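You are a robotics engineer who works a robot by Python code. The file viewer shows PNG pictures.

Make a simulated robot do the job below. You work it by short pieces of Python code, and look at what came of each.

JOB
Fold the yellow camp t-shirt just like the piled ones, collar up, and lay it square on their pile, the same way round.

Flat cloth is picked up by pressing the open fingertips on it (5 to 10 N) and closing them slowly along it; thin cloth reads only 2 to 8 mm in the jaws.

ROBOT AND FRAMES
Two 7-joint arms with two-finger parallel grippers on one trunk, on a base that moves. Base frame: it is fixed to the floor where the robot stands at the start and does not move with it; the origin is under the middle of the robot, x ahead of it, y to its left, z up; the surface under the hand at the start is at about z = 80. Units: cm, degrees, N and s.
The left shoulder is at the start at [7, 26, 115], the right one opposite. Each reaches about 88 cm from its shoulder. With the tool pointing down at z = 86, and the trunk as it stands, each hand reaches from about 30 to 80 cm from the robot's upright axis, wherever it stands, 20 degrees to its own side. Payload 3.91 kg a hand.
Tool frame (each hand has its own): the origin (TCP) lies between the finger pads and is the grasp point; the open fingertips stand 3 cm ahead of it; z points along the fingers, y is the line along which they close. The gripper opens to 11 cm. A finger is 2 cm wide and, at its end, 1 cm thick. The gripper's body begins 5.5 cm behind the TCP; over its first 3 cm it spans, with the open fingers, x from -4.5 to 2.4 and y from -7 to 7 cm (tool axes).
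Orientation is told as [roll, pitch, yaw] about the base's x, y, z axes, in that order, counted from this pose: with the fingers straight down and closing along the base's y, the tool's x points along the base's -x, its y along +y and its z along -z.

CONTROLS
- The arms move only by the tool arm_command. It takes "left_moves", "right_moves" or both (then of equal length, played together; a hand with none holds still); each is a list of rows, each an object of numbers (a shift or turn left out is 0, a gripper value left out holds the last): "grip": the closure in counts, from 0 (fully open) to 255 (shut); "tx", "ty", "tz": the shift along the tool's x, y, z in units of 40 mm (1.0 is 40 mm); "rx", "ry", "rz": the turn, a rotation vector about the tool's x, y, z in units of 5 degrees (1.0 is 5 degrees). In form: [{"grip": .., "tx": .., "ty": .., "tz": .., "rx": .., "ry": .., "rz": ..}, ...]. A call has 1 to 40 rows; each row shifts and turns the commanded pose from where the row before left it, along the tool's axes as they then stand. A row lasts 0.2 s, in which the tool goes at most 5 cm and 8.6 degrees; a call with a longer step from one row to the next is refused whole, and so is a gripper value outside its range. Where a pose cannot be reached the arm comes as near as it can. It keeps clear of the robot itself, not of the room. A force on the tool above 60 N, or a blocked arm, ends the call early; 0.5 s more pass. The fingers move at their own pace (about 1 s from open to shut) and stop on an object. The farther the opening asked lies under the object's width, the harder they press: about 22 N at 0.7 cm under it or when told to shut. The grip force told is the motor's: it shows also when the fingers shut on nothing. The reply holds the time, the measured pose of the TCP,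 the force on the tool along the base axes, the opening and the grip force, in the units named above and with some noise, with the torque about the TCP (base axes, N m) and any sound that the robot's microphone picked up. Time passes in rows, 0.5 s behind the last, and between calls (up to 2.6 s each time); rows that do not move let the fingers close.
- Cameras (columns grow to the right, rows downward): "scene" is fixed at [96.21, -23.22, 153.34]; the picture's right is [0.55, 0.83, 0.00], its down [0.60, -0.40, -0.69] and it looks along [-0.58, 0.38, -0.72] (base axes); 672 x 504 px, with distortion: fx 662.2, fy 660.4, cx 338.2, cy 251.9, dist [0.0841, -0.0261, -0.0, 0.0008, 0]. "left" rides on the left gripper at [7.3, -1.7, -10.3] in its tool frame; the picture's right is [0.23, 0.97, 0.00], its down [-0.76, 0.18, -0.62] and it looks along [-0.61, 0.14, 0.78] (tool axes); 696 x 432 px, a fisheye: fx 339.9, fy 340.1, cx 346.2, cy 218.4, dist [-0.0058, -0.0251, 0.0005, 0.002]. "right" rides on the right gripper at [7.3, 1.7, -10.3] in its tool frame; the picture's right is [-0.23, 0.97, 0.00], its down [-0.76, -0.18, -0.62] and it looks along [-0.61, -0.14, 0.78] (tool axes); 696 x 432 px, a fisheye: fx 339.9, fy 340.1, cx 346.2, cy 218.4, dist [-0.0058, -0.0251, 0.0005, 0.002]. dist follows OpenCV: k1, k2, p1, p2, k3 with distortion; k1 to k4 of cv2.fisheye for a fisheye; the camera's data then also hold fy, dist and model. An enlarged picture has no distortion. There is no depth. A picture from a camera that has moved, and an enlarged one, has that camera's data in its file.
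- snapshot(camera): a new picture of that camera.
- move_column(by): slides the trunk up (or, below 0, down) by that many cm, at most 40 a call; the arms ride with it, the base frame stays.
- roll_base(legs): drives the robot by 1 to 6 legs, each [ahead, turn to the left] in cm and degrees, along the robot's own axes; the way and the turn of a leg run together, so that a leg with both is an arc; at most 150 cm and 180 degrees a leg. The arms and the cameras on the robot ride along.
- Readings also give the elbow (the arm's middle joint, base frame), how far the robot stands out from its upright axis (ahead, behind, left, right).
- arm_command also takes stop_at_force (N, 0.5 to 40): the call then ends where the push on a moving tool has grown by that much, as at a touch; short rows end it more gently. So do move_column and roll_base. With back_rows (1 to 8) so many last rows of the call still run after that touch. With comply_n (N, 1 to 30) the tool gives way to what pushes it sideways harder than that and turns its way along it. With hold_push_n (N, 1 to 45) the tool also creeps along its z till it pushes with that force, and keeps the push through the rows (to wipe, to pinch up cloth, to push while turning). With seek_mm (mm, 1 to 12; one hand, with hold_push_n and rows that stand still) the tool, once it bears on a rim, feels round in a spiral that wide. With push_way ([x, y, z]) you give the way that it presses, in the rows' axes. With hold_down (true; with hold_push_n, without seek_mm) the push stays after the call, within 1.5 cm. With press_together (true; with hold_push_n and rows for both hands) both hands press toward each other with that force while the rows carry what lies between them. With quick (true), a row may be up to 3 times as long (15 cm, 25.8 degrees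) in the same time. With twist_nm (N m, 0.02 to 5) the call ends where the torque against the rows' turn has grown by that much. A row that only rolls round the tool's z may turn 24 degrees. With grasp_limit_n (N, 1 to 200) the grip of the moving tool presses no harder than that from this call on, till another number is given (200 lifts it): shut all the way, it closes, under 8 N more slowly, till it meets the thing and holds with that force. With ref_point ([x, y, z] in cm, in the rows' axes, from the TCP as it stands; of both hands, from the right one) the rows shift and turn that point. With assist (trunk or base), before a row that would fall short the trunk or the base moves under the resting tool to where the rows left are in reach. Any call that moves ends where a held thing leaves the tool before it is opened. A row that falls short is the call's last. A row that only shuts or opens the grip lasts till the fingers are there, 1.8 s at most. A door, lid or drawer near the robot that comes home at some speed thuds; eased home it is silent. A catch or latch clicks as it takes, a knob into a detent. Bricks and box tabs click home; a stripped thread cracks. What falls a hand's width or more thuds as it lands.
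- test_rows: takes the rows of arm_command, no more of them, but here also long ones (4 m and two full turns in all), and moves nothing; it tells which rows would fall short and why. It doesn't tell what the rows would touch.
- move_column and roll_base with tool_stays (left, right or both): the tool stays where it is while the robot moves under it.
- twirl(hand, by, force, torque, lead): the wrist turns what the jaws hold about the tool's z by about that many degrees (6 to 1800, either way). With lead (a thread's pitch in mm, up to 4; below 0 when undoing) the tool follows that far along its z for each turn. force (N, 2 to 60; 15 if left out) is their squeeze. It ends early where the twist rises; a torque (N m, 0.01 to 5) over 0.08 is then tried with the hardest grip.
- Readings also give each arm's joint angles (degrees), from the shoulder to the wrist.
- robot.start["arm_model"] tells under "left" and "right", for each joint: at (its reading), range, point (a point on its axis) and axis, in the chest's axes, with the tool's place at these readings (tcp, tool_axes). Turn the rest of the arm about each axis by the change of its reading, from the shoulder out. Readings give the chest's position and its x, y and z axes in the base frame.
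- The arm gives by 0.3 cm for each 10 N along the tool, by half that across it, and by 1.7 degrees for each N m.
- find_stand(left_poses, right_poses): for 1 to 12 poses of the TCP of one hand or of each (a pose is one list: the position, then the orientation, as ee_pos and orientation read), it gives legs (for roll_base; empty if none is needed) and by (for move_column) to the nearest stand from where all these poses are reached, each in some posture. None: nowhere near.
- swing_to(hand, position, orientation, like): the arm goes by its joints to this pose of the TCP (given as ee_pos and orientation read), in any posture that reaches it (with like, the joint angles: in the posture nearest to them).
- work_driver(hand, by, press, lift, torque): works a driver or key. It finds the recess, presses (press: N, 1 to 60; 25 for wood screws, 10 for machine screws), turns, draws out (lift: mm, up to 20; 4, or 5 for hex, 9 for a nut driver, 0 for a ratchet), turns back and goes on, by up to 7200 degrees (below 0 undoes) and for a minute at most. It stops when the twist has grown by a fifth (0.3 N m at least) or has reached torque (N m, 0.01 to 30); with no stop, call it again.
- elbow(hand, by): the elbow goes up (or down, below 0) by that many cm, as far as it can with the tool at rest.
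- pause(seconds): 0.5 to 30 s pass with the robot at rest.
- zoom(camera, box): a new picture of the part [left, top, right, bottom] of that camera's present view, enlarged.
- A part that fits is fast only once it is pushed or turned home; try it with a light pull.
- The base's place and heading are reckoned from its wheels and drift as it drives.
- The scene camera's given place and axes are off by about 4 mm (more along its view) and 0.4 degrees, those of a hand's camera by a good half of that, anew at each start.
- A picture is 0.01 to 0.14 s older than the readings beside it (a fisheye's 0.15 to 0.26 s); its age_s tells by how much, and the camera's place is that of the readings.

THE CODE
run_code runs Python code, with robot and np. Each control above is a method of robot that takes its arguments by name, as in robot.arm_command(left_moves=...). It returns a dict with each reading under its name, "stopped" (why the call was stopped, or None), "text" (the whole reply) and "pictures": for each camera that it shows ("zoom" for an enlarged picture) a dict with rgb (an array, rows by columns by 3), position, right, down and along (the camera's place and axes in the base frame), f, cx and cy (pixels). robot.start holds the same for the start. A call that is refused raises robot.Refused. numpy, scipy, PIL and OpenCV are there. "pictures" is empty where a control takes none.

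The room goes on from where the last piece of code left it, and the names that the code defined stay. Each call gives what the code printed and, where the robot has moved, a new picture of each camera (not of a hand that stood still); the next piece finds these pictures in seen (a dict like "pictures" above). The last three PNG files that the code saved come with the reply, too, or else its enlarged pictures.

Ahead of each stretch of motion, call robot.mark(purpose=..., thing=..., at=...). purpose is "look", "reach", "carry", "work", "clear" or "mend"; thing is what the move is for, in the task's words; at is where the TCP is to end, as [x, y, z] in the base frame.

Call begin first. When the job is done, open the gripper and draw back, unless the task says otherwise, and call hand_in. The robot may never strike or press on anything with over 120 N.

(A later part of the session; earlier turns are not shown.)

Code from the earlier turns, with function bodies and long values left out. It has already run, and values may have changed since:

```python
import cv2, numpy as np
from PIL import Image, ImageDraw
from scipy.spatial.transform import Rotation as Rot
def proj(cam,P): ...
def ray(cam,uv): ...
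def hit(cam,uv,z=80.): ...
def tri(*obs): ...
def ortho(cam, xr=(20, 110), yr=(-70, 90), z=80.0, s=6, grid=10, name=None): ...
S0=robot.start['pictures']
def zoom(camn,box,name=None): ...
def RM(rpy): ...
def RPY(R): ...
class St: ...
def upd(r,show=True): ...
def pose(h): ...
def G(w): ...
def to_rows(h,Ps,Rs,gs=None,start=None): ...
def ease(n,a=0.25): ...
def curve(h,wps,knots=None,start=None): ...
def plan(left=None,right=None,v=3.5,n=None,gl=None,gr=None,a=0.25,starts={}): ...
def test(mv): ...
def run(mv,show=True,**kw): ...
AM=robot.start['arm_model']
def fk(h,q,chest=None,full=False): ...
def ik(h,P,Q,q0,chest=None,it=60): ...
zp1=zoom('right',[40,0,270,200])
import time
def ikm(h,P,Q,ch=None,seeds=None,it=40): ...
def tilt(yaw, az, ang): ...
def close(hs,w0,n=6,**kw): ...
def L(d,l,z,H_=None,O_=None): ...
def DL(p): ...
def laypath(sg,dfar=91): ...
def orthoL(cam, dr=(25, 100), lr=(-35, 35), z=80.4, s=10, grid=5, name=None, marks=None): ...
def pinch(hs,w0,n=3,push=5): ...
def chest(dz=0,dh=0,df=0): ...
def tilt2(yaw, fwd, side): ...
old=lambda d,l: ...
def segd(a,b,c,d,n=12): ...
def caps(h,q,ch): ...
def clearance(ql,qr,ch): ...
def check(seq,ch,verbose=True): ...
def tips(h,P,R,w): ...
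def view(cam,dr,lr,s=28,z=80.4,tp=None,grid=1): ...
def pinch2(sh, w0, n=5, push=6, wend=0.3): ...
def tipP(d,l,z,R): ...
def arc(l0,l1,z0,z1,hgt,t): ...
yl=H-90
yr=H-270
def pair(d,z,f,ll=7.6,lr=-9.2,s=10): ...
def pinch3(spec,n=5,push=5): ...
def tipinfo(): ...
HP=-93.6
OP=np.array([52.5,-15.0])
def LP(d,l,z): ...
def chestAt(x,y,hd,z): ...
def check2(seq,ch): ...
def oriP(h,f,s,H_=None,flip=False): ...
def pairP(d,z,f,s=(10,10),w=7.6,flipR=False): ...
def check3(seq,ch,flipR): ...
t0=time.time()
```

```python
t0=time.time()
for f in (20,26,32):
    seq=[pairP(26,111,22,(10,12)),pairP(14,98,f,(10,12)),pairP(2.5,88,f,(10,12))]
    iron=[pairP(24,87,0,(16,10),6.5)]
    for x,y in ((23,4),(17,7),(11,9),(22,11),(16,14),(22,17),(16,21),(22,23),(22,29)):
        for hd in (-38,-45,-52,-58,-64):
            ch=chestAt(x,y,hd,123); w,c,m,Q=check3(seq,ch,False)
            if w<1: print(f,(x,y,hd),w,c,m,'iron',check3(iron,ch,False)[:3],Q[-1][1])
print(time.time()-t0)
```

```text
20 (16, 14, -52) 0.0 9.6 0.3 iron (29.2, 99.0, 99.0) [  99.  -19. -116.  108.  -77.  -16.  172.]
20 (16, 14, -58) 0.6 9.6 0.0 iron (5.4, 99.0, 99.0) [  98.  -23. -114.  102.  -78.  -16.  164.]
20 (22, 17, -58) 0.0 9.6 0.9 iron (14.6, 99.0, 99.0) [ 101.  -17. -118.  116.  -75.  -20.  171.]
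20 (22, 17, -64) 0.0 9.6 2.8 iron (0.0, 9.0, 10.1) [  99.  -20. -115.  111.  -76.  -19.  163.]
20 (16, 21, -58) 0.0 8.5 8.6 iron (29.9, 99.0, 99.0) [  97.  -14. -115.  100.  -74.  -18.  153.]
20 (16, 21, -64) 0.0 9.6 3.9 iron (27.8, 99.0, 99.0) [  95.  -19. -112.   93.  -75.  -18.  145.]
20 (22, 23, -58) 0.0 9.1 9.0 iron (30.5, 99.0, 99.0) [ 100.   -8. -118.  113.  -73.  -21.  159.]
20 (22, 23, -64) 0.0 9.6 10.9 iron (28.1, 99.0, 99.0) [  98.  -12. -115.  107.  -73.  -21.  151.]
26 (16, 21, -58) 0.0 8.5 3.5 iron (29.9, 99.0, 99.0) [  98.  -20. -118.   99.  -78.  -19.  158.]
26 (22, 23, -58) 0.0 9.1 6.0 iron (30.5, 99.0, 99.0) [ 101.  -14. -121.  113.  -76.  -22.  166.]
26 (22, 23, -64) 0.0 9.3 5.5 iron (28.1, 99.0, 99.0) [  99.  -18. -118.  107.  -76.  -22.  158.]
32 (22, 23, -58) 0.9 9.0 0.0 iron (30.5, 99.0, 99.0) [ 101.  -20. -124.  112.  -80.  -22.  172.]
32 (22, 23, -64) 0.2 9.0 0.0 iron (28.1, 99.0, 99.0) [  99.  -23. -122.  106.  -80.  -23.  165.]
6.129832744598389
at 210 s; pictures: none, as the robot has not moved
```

```python
robot.mark(purpose='reach',thing='fold end of the folded yellow camp t-shirt',at=L(65.5,7.7,84).tolist())
Rl=tilt2(yl,14,-9); Rr=tilt2(yr,14,9)
mv=plan(left=[tipP(66.2,7.2,86,Rl)],right=[tipP(66.2,-7.8,86,Rr)],v=3.3,gl=G(4.4),gr=G(4.4))
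r=robot.test_rows(**mv); print(len(mv['left_moves']),r['text'])
if 'every row' in r['text']: r=run(mv)
```

```text
7 every row is in reach
t 212.3 stopped: None
  left [70.26 35.32 88.87] [ 14.3  -9.3 -65.8] F [0.3 0.1 0. ] w 4.38 gf 0.1 q [  98   17 -122  100  -49  -11   83]
  right [76.9 20.8 88.9] [-14.4  -8.9 114.8] F [ 0.2  0.3 -0.2] w 4.4 gf 0.1 q [  92   11 -112   93  -57  -12   80]
at 212 s; pictures: scene, right, left
```

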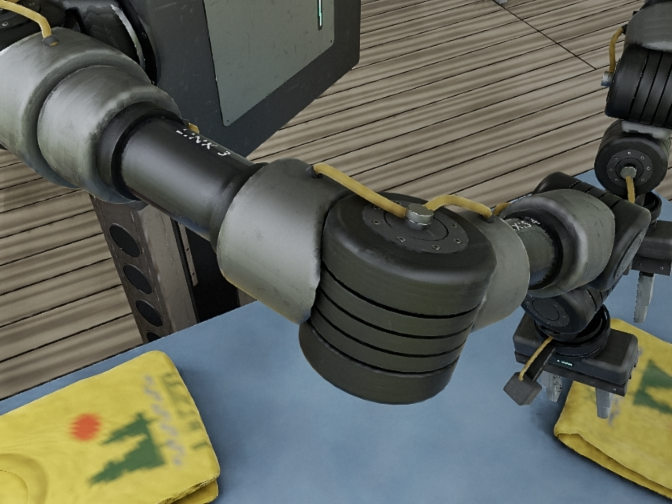

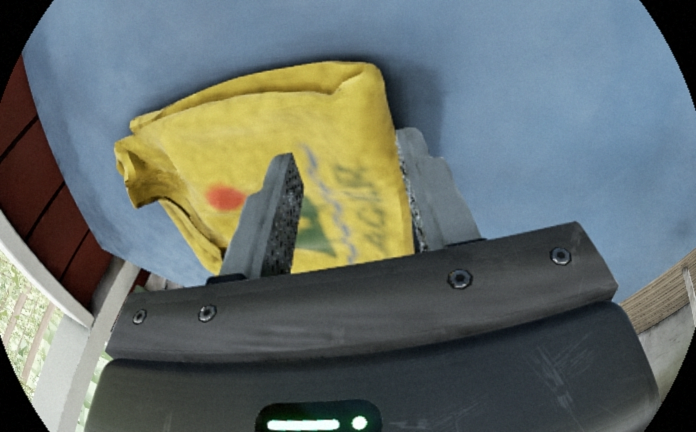

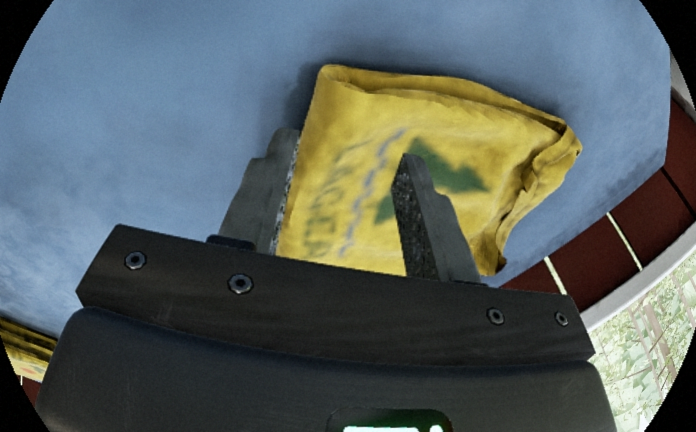

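```python
S23=dict(seen)
a=view(S23['left'],(60,92),(-2,14),s=24,z=81.5,tp=tips('left',*tipP(66.2,7.2,81,Rl),4.4))
b=view(S23['right'],(60,92),(-14,2),s=24,z=81.5,tp=tips('right',*tipP(66.2,-7.8,81,Rr),4.4))
Image.fromarray(np.hstack([a,b])).save('a.png')
zl=zoom('left',[250,60,480,270],'b.png'); zr=zoom('right',[220,60,450,270],'c.png')
```

```text
at 212 s; pictures: a.png, b.png, c.png
```

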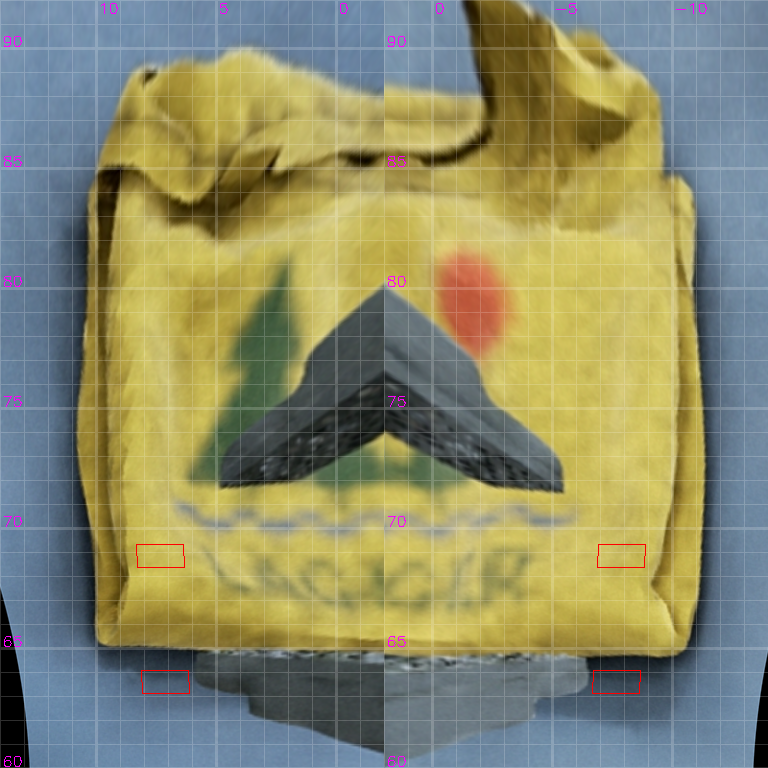

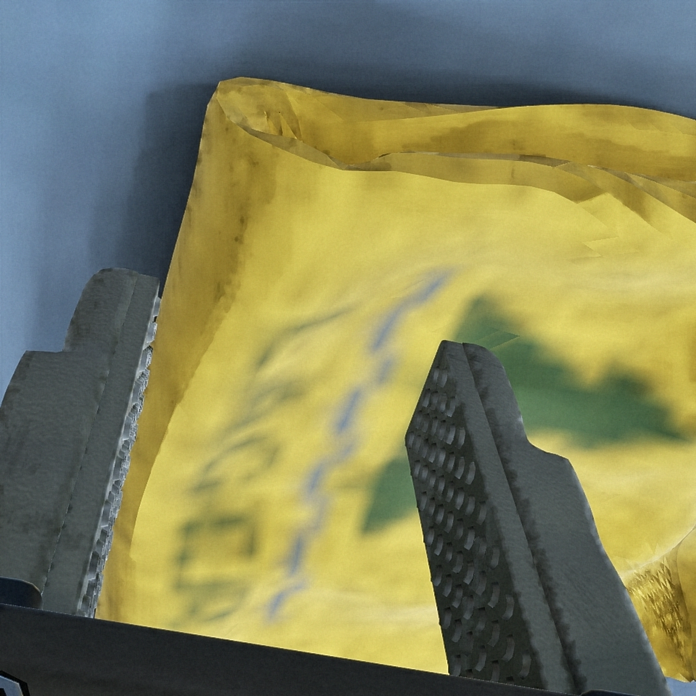

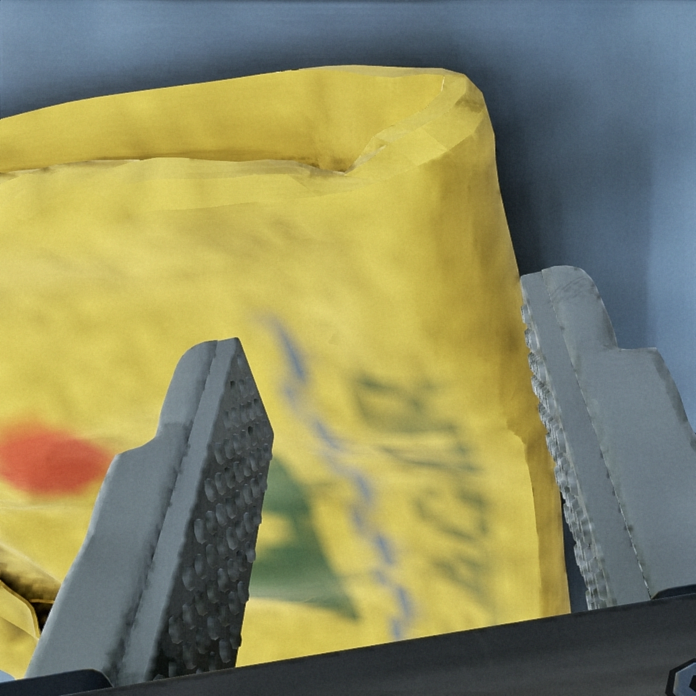

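```python
Rl=tilt2(yl,10,-9); Rr=tilt2(yr,10,9)
mv=plan(left=[tipP(66.5,7.3,81.15,Rl)],right=[tipP(66.15,-7.8,81.15,Rr)],n=7,a=0.45)
r=run(mv,stop_at_force=6); tipinfo()
r=pinch3({'left':(4.4,1.1,1.6),'right':(4.4,1.1,-1.6)},n=6,push=6); tipinfo()
zl=zoom('left',[250,60,480,270],'b.png'); zr=zoom('right',[220,60,450,270],'c.png')
```

```text
t 214.8 stopped: None
  left [70.72 35.6  84.01] [  9.9  -8.7 -65.2] F [0.2 0.2 0.2] w 4.38 gf 0.0 q [  92   15 -124   92  -46   -7   78]
  right [77.07 20.87 84.02] [ -9.5  -8.8 114.4] F [0.3 0.1 0.4] w 4.42 gf 0.0 q [  88    8 -115   84  -53   -7   75]
left tip [66.49  7.33] [71.38 35.41 81.09]
right tip [66.11 -7.81] [77.33 21.49 81.1 ]
t 217.0 stopped: None
  left [72.27 36.11 83.72] [ 10.   -9.  -65.2] F [-0.2 -1.2  4.3] w 0.77 gf 20.8 q [  91   14 -124   87  -46   -4   76]
  right [78.58 21.59 83.7 ] [ -9.7  -9.4 114.5] F [-0.9 -0.4  3.9] w 0.82 gf 13.5 q [  87    8 -115   79  -52   -4   72]
left tip [68.12  7.13] [72.94 35.91 80.8 ]
right tip [67.79 -7.76] [78.84 22.24 80.78]
at 217 s; pictures: scene, right, left, b.png, c.png
```

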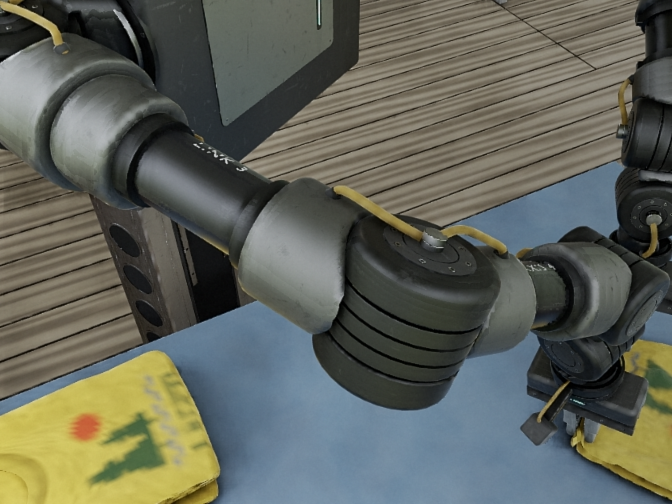

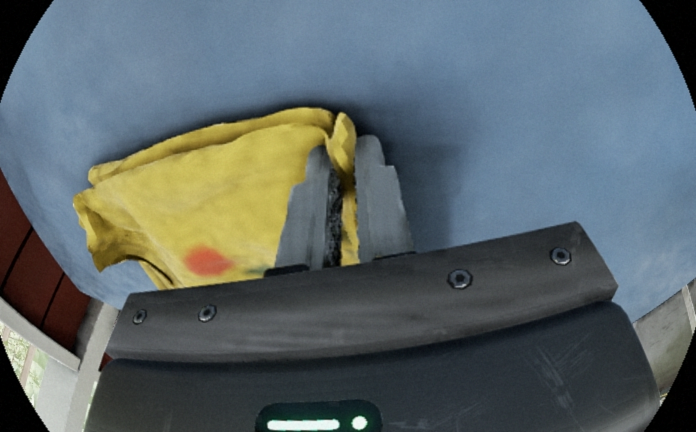

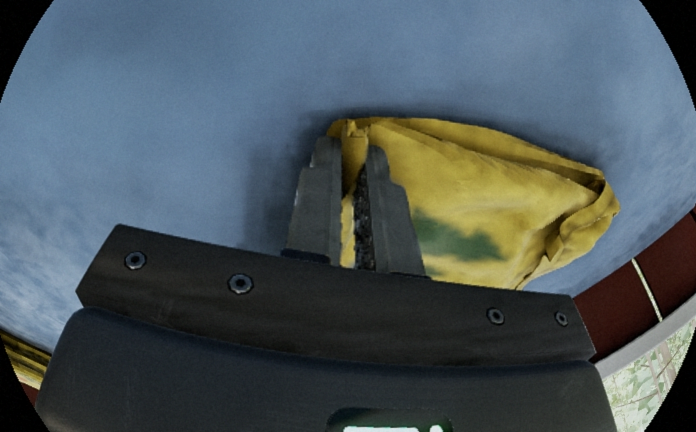

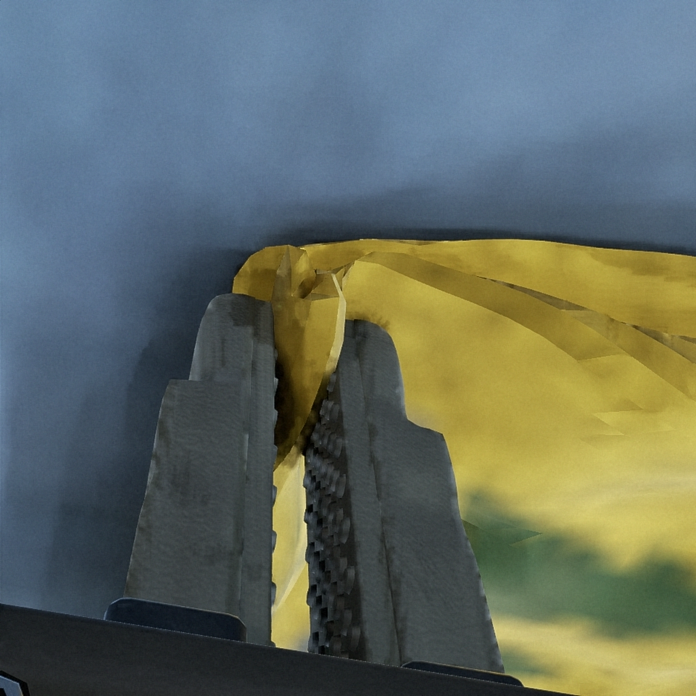

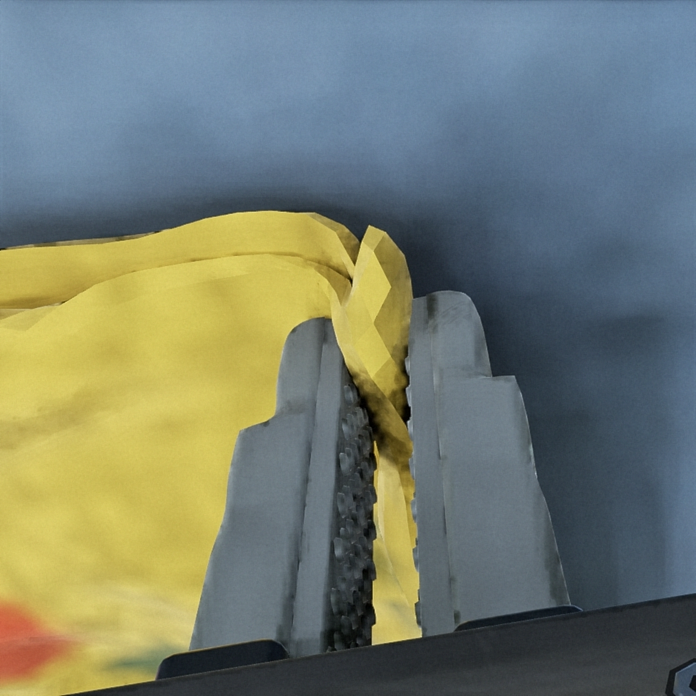

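```python
WL=[];WR=[]
for d,z,f in [(68.5,86,11),(68,97,13),(65,107,14),(62,113,14)]:
    WL.append(tipP(d+0.1,7.2,z,tilt2(yl,f,-9))); WR.append(tipP(d-0.15,-7.8,z,tilt2(yr,f,9)))
robot.mark(purpose='carry',thing='folded yellow camp t-shirt, to the pile',at=LP(3,7.6,91).tolist())
mv=plan(left=WL,right=WR,v=2.8,gl=255,gr=255)
r=robot.test_rows(**mv); print(len(mv['left_moves']),r['text'])
if 'every row' in r['text']: r=run(mv)
```

```text
15 every row is in reach
t 221.1 stopped: None
  left [ 66.84  33.67 115.71] [ 13.7  -8.8 -65.6] F [ 0.1 -0.2 -0.5] w 0.72 gf 19.6 q [ 127   21 -107  110  -66   17   94]
  right [ 73.04  19.36 115.63] [-13.7  -8.7 114.7] F [ 0.1  0.2 -0.8] w 0.78 gf 13.1 q [ 122   13 -100  104  -70   16   93]
at 221 s; pictures: scene, right, left
```

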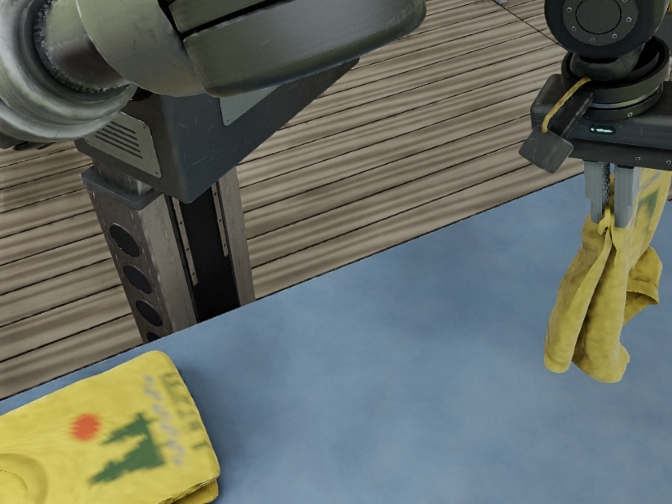

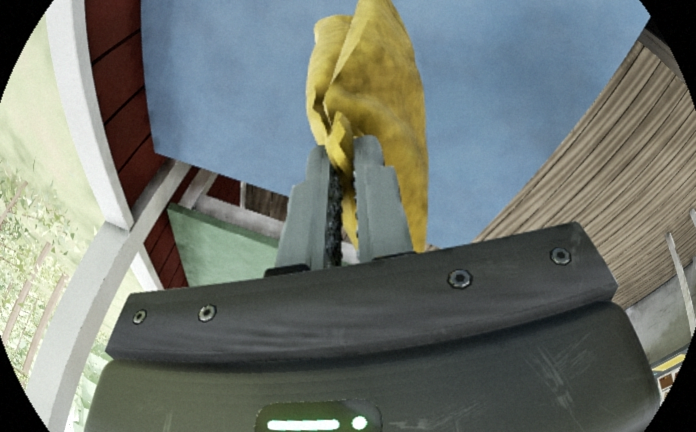

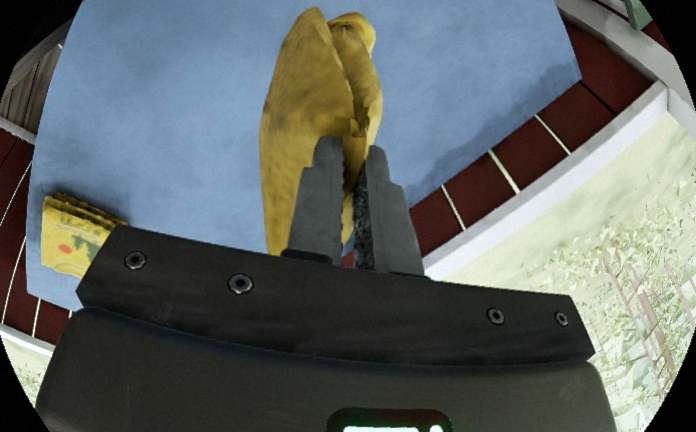

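```python
S24=dict(seen)
zs=zoom('scene',[510,160,672,400],'a.png')
zl=zoom('left',[240,0,410,170],'b.png'); zr=zoom('right',[280,0,450,170],'c.png')
p,e=tri((S24['scene'],(612,381)),(S24['right'],(335,14))); print(p,DL(p),e)
for uv in [(555,371),(612,381)]:
    for z in (88,90,92,94): print(uv,z,DL(hit(S24['scene'],uv,z)))
```

```text
[79.14 20.27 94.35] [67.25 -9.67] [1.2, 1.2]
(555, 371) 88 [62.88 -5.93]
(555, 371) 90 [62.94 -7.48]
(555, 371) 92 [62.99 -9.02]
(555, 371) 94 [ 63.05 -10.56]
(612, 381) 88 [68.71 -3.81]
(612, 381) 90 [68.59 -5.42]
(612, 381) 92 [68.46 -7.03]
(612, 381) 94 [68.34 -8.64]
at 222 s; pictures: a.png, b.png, c.png
```

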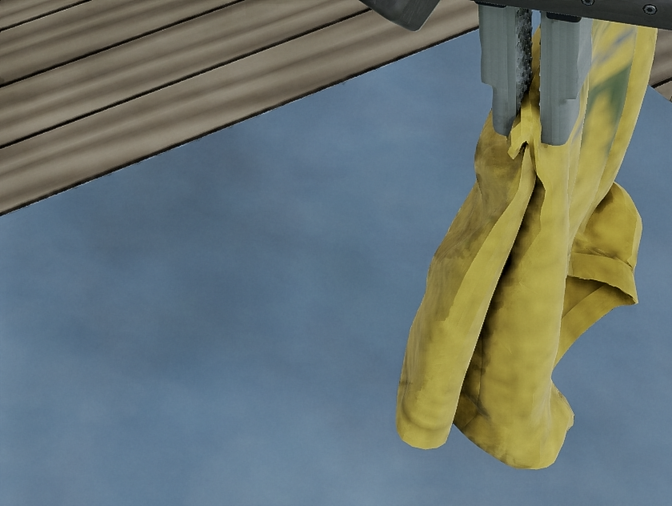

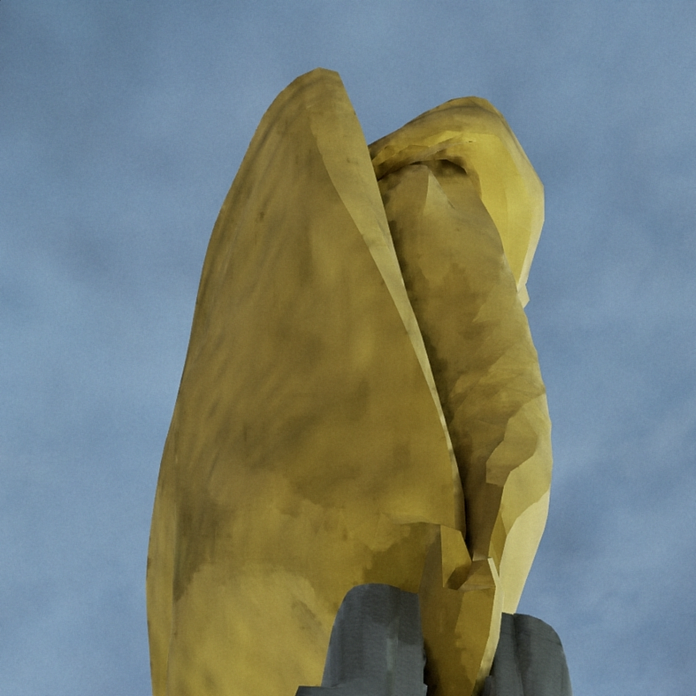

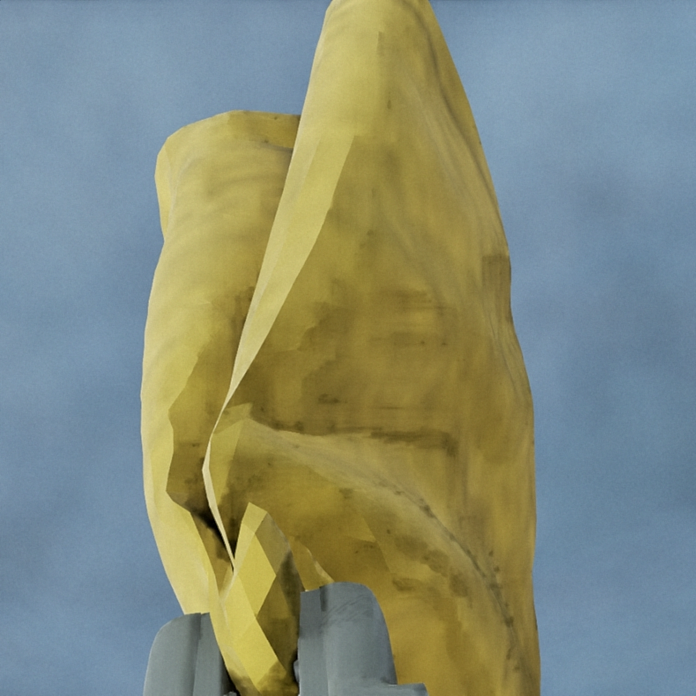

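```python
r=upd(robot.roll_base(legs=[[0,-107],[-14.5,0],[0,21]])); print(r['robot x, y, heading'],r['chest position'])
```

```text
t 229.1 stopped: None
  left [ 55.04 -23.69 115.67] [  13.8   -8.7 -151.7] F [-0.3  0.1 -0.4] w 0.67 gf 18.7 q [ 127   21 -107  110  -66   17   94]
  right [ 41.23 -30.88 115.54] [-13.9  -8.7  28.7] F [-0.1 -0.1 -0.5] w 0.74 gf 11.4 q [ 122   13 -100  104  -71   16   93]
[21.95, 17.72, -63.0] [21.98, 17.51, 123.07]
at 229 s; pictures: scene, right, left
```

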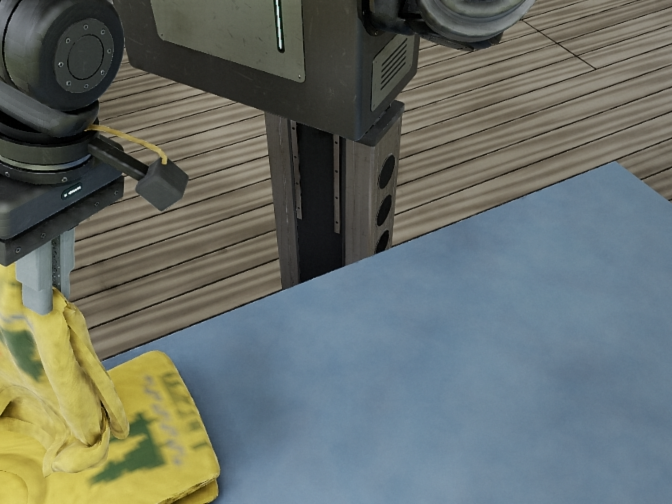

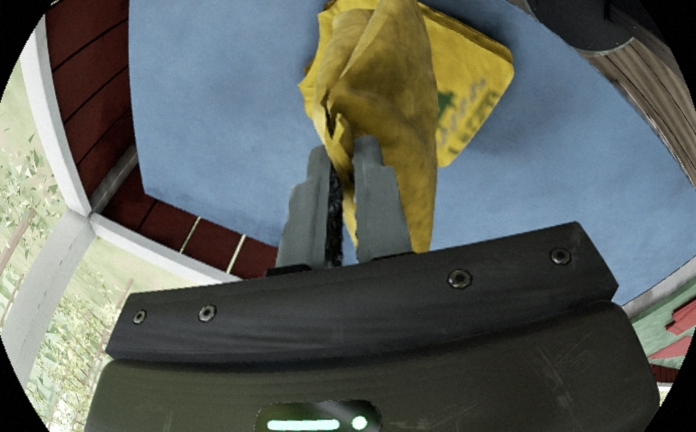

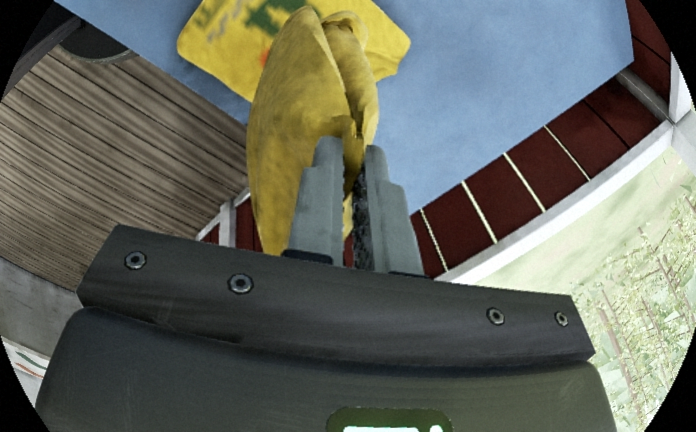

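```python
S25=dict(seen)
H,O=HP,OP.copy()
zr=zoom('right',[280,0,530,180]); zl=zoom('left',[160,0,430,130])
kw=dict(dr=(-6,30),lr=(-14,14),s=15,z=85.1)
ims=[view(c,kw['dr'],kw['lr'],s=15,z=85.1,grid=5) for c in (zp1,zl,zr)]
Image.fromarray(np.hstack(ims)).save('a.png')
zs=zoom('scene',[0,260,230,504],'b.png')
tipinfo()
```

```text
left tip [9.35 3.08] [ 54.99 -24.53 112.79]
right tip [16.93 -9.49] [ 41.96 -31.3  112.66]
at 231 s; pictures: a.png, b.png
```

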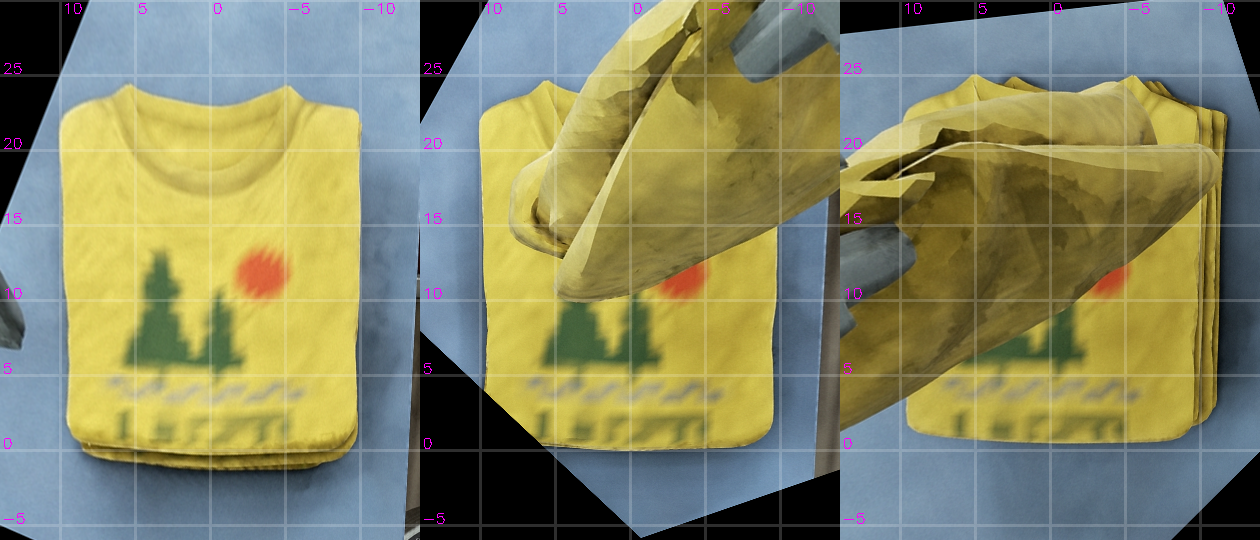

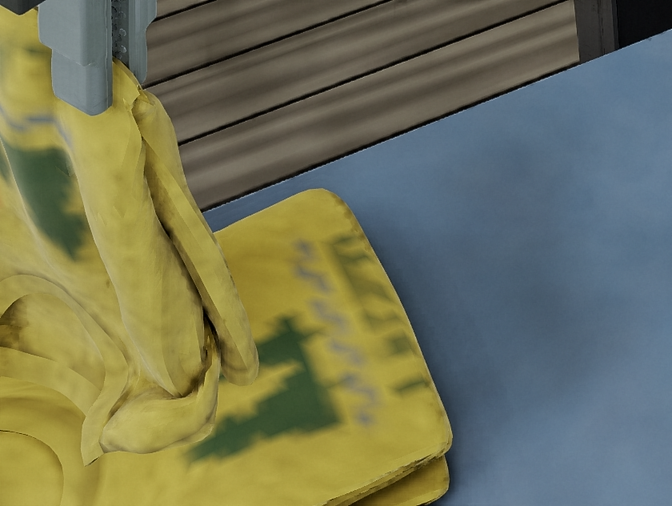

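```python
O=LP(0.25,0.1,0)[:2]; OP=O.copy()
path=[pairP(21,112,18,(10,11),7.5),pairP(25,109,20,(10,12),7.5),pairP(22.5,103.3,21,(10,12),7.5),pairP(19.3,100,22,(10,12),7.5),pairP(13,94.8,22,(10,12),7.5),pairP(6.5,90,21,(10,12),7.5),pairP(3.0,87.5,20,(10,12),7.5)]
robot.mark(purpose='carry',thing='folded yellow camp t-shirt, onto the pile',at=path[-1][0][0].tolist())
mv=plan(left=[p[0] for p in path],right=[p[1] for p in path],v=2.4,gl=255,gr=255,a=0.2)
r=robot.test_rows(**{k:v[:40] for k,v in mv.items()}); print(len(mv['left_moves']),r['text'])
# check the spacing of the two holds along the way
def trace(h,rows):
    p,R=pose(h); out=[]
    for x in rows:
        p=p+R@np.array([x['tx'],x['ty'],x['tz']])*4; R=R@Rot.from_rotvec(np.radians(5*np.array([x['rx'],x['ry'],x['rz']]))).as_matrix(); out.append(p+3*R[:,2])
    return np.array(out)
tl=trace('left',mv['left_moves']); tr_=trace('right',mv['right_moves'])
print(np.linalg.norm(tl-tr_,axis=1).round(1))
```

```text
28 every row is in reach
[14.6 14.5 14.5 14.5 14.5 14.6 14.8 14.9 15.  15.  15.  15.  15.  15.  15.  15.  15.  15.  15.  15.  15.  15.  15.  15.  15.  15.  15.  15. ]
at 231 s; pictures: scene
```

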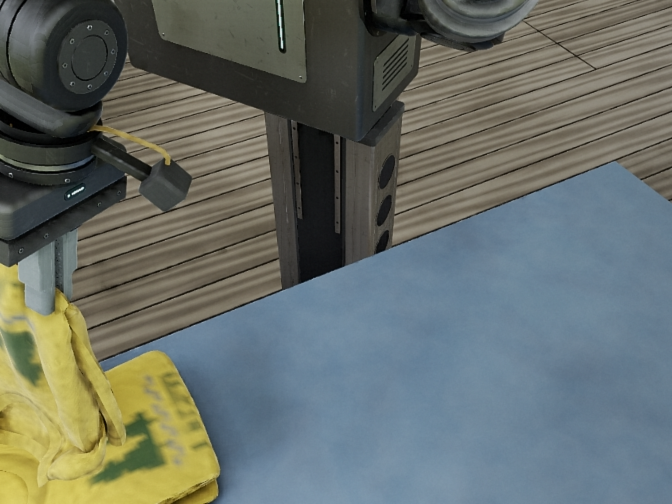

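```python
mv=plan(left=[p[0] for p in path[:2]],right=[p[1] for p in path[:2]],v=2.4,gl=255,gr=255,a=0.3)
r=run(mv); tipinfo()
```

```text
t 234.1 stopped: None
  left [ 59.14 -39.59 111.73] [ 19.8 -10.2 176.6] F [ 0.  -0.4 -0.7] w 0.67 gf 19.1 q [ 115   10 -117   68  -53   29   40]
  right [ 43.1  -38.54 111.83] [-20.2 -11.9  -3.8] F [ 0.2 -0.1 -0.3] w 0.74 gf 12.2 q [ 121    6 -113   94  -68    6  120]
left tip [24.89  7.57] [ 58.58 -40.57 108.95]
right tip [24.87 -7.43] [ 43.61 -39.61 109.08]
at 234 s; pictures: scene, right, left
```

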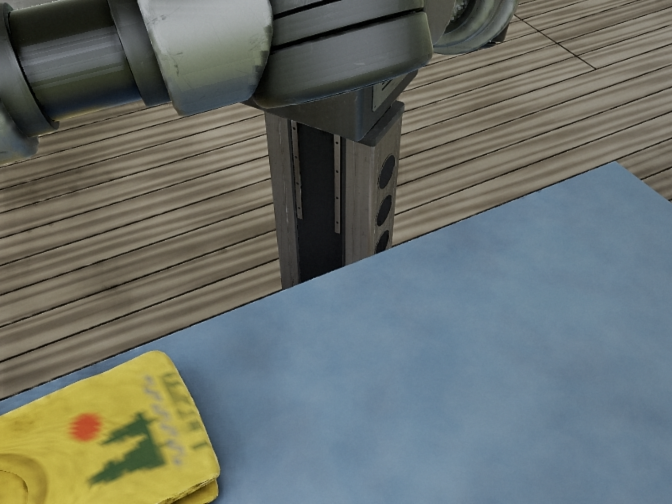

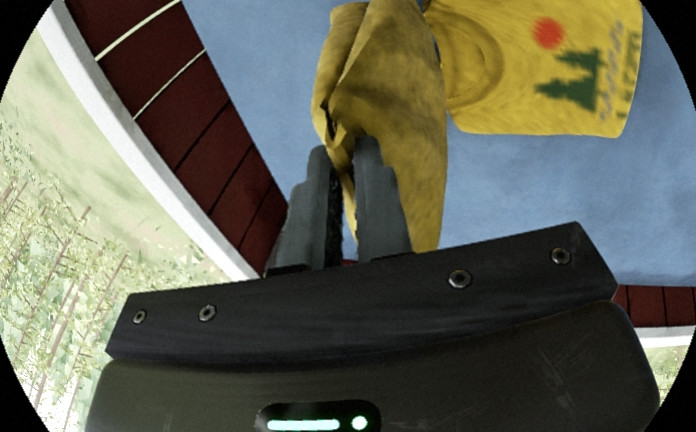

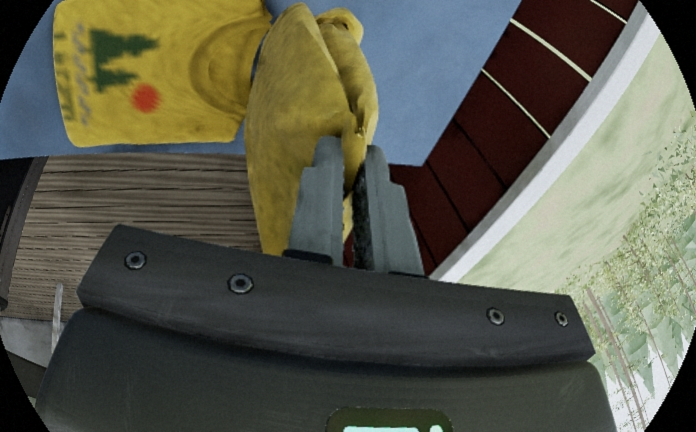

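```python
path2=[pairP(21.8,104,21,(10,12),7.5),pairP(18.6,100.2,22,(10,12),7.5),pairP(12.6,94.8,22,(10,12),7.5),pairP(6.5,90,21,(10,12),7.5),pairP(3.2,87.6,20,(10,12),7.5)]
mv=plan(left=[p[0] for p in path2],right=[p[1] for p in path2],v=2.2,gl=255,gr=255,a=0.2)
r=robot.test_rows(**mv); print(len(mv['left_moves']),r['text'])
if 'every row' in r['text']: r=run(mv); tipinfo()
```

```text
18 every row is in reach
t 239.5 stopped: None
  left [ 60.57 -17.97  90.35] [ 20.4 -10.  176. ] F [-0.2 -1.   0.3] w 0.67 gf 18.3 q [ 100   37 -124  118  -39  -14   44]
  right [ 44.3  -16.84  90.36] [-20.1 -11.8  -3.7] F [ 0.6 -0.4  0.4] w 0.74 gf 11.8 q [ 101  -19 -118  111  -72  -19  162]
left tip [3.25 7.65] [ 60.01 -18.98  87.58]
right tip [ 3.13 -7.59] [ 44.81 -17.91  87.6 ]
at 240 s; pictures: scene, right, left
```

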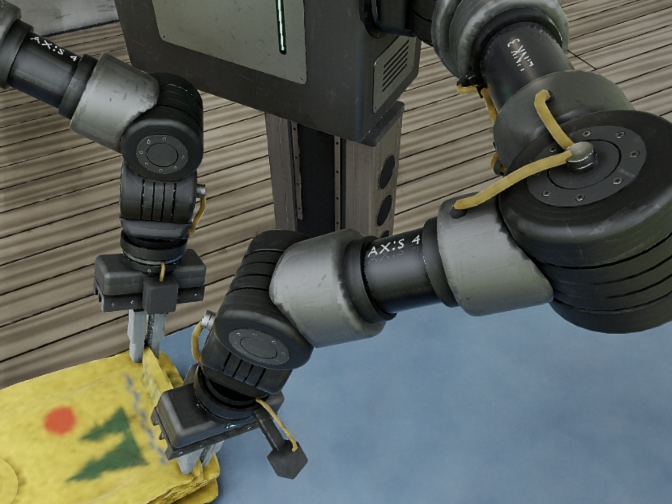

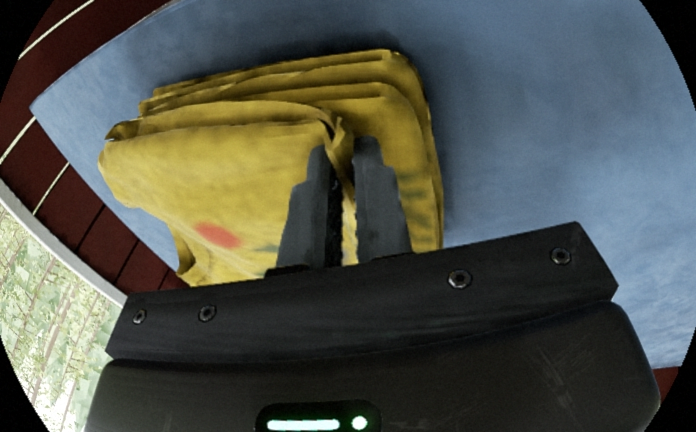

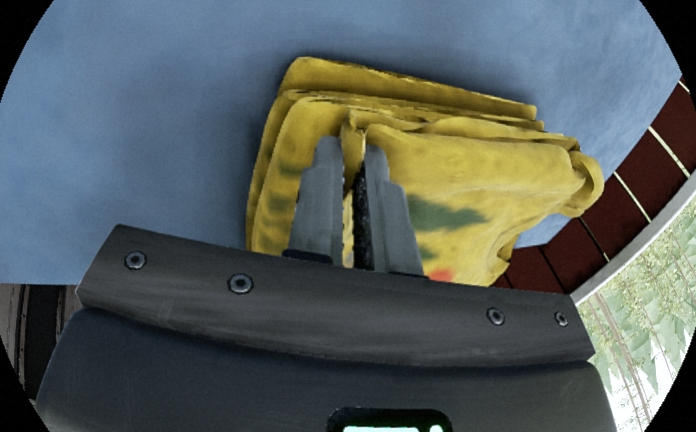

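```python
S26=dict(seen)
zs=zoom('scene',[0,330,230,504],'b.png')
zl=zoom('left',[230,40,620,290]); zr=zoom('right',[90,35,460,290],'c.png')
p,e=tri((S26['scene'],(60,420)),(S26['right'],(218,235))); print('sun',p,DL(p),e)
p0,e=tri((S0['scene'],(85,427)),(S0['right'],(232,163))); print('pile sun',p0,DL(p0),e)
ims=[view(c,(-5,30),(-14,14),s=15,z=87.5,grid=5) for c in (zl,zr,zs)]
Image.fromarray(np.hstack(ims)).save('a.png')
```

```text
sun [ 48.67 -27.88  89.2 ] [12.84 -3.12] [0.5, 0.5]
pile sun [ 48.39 -26.09  85.14] [11.08 -3.51] [0.33, 0.33]
at 240 s; pictures: b.png, c.png, a.png
```

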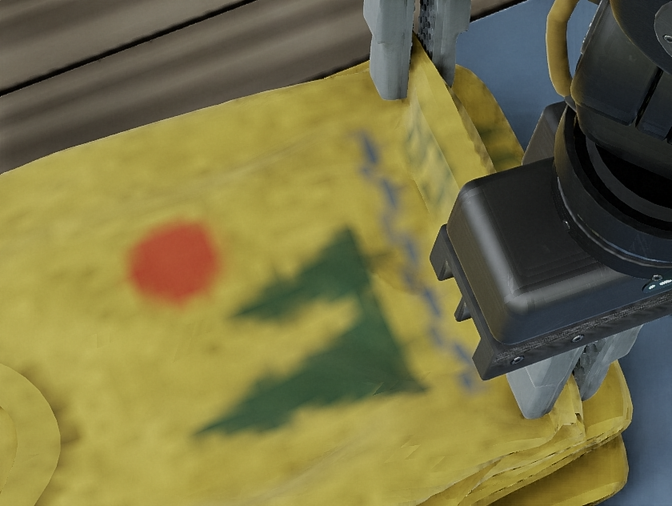

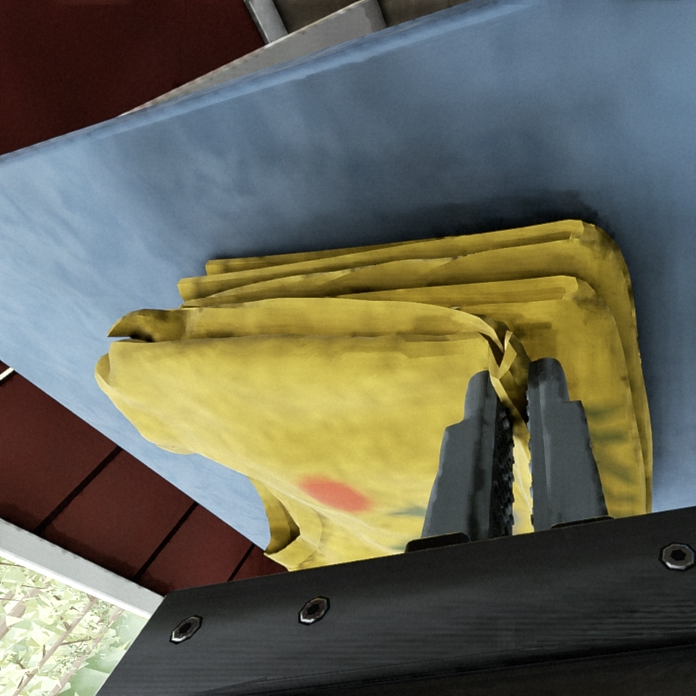

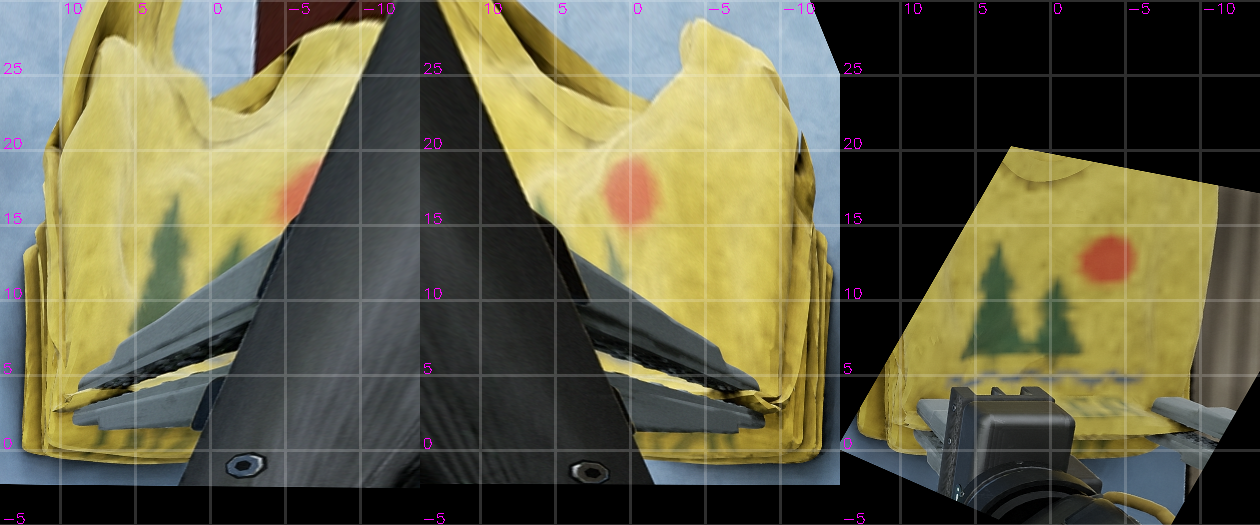

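```python
def mv2(seq,**kw): return plan(left=[p[0] for p in seq],right=[p[1] for p in seq],**kw)
m1=mv2([pairP(2.6,87.1,18,(10,12),7.55)],n=3)
r=robot.test_rows(**m1); print(r['text'])
r=run(m1,show=False)
robot.mark(purpose='clear',thing='folded yellow camp t-shirt',at=LP(-1,8,95).tolist())
r=run(mv2([pairP(1.6,87.3,15,(10,12),7.55)],n=3,gl=G(3.0),gr=G(3.0)),show=False)
mv=mv2([pairP(-0.6,87.5,11,(10,12),7.55),pairP(-2.3,87.5,8,(10,12),7.55),pairP(-2.5,92,7,(10,12),8),pairP(6,100,5,(10,10),11),pairP(15,102,3,(8,8),13)],v=2.6)
r=robot.test_rows(**mv); print(len(mv['left_moves']),r['text'])
if 'every row' in r['text']: r=run(mv)
```

```text
every row is in reach
15 every row is in reach
t 245.8 stopped: None
  left [ 64.97 -30.96 104.85] [  2.8  -7.9 176.3] F [ 0.3  0.  -0.3] w 2.98 gf 0.0 q [ 113   14 -124   72  -62   35   31]
  right [ 38.32 -29.32 104.95] [-2.8 -8.1 -3.4] F [ 0.3 -0.2 -0.1] w 3.04 gf 0.0 q [ 113   14 -106  109  -67   10  127]
at 246 s; pictures: scene, right, left
```

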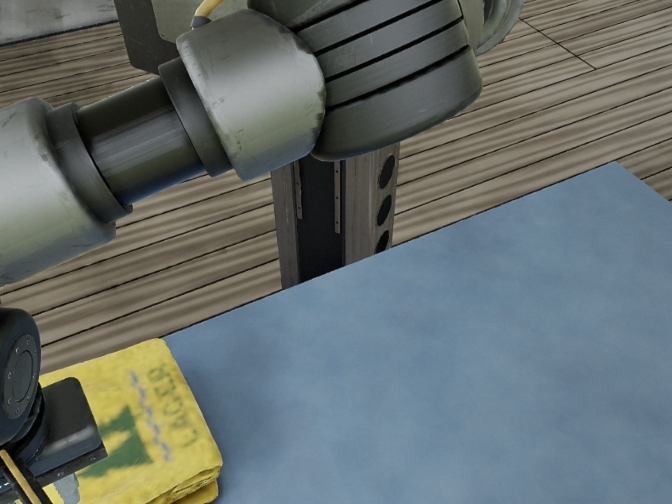

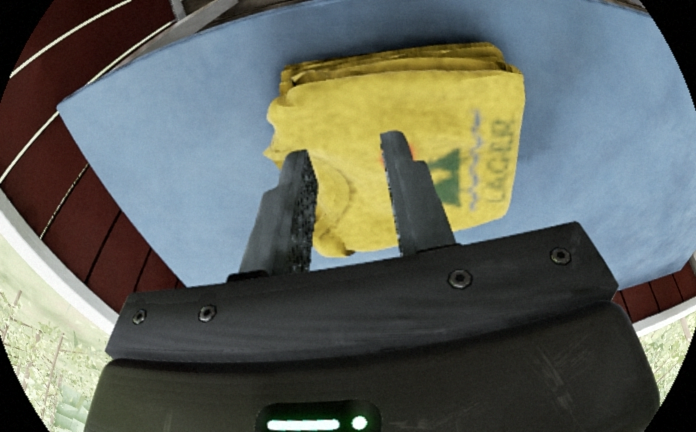

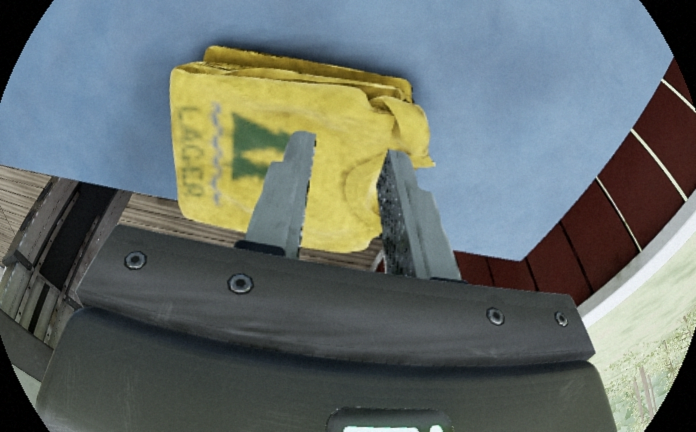

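```python
S27=dict(seen)
zl=zoom('left',[160,35,450,265],'b.png'); zr=zoom('right',[250,30,535,270],'c.png')
ims=[view(c,(-5,30),(-14,14),s=20,z=87.8,grid=5) for c in (zl,zr)]
Image.fromarray(np.hstack(ims)).save('a.png')
```

```text
at 246 s; pictures: b.png, c.png, a.png
```

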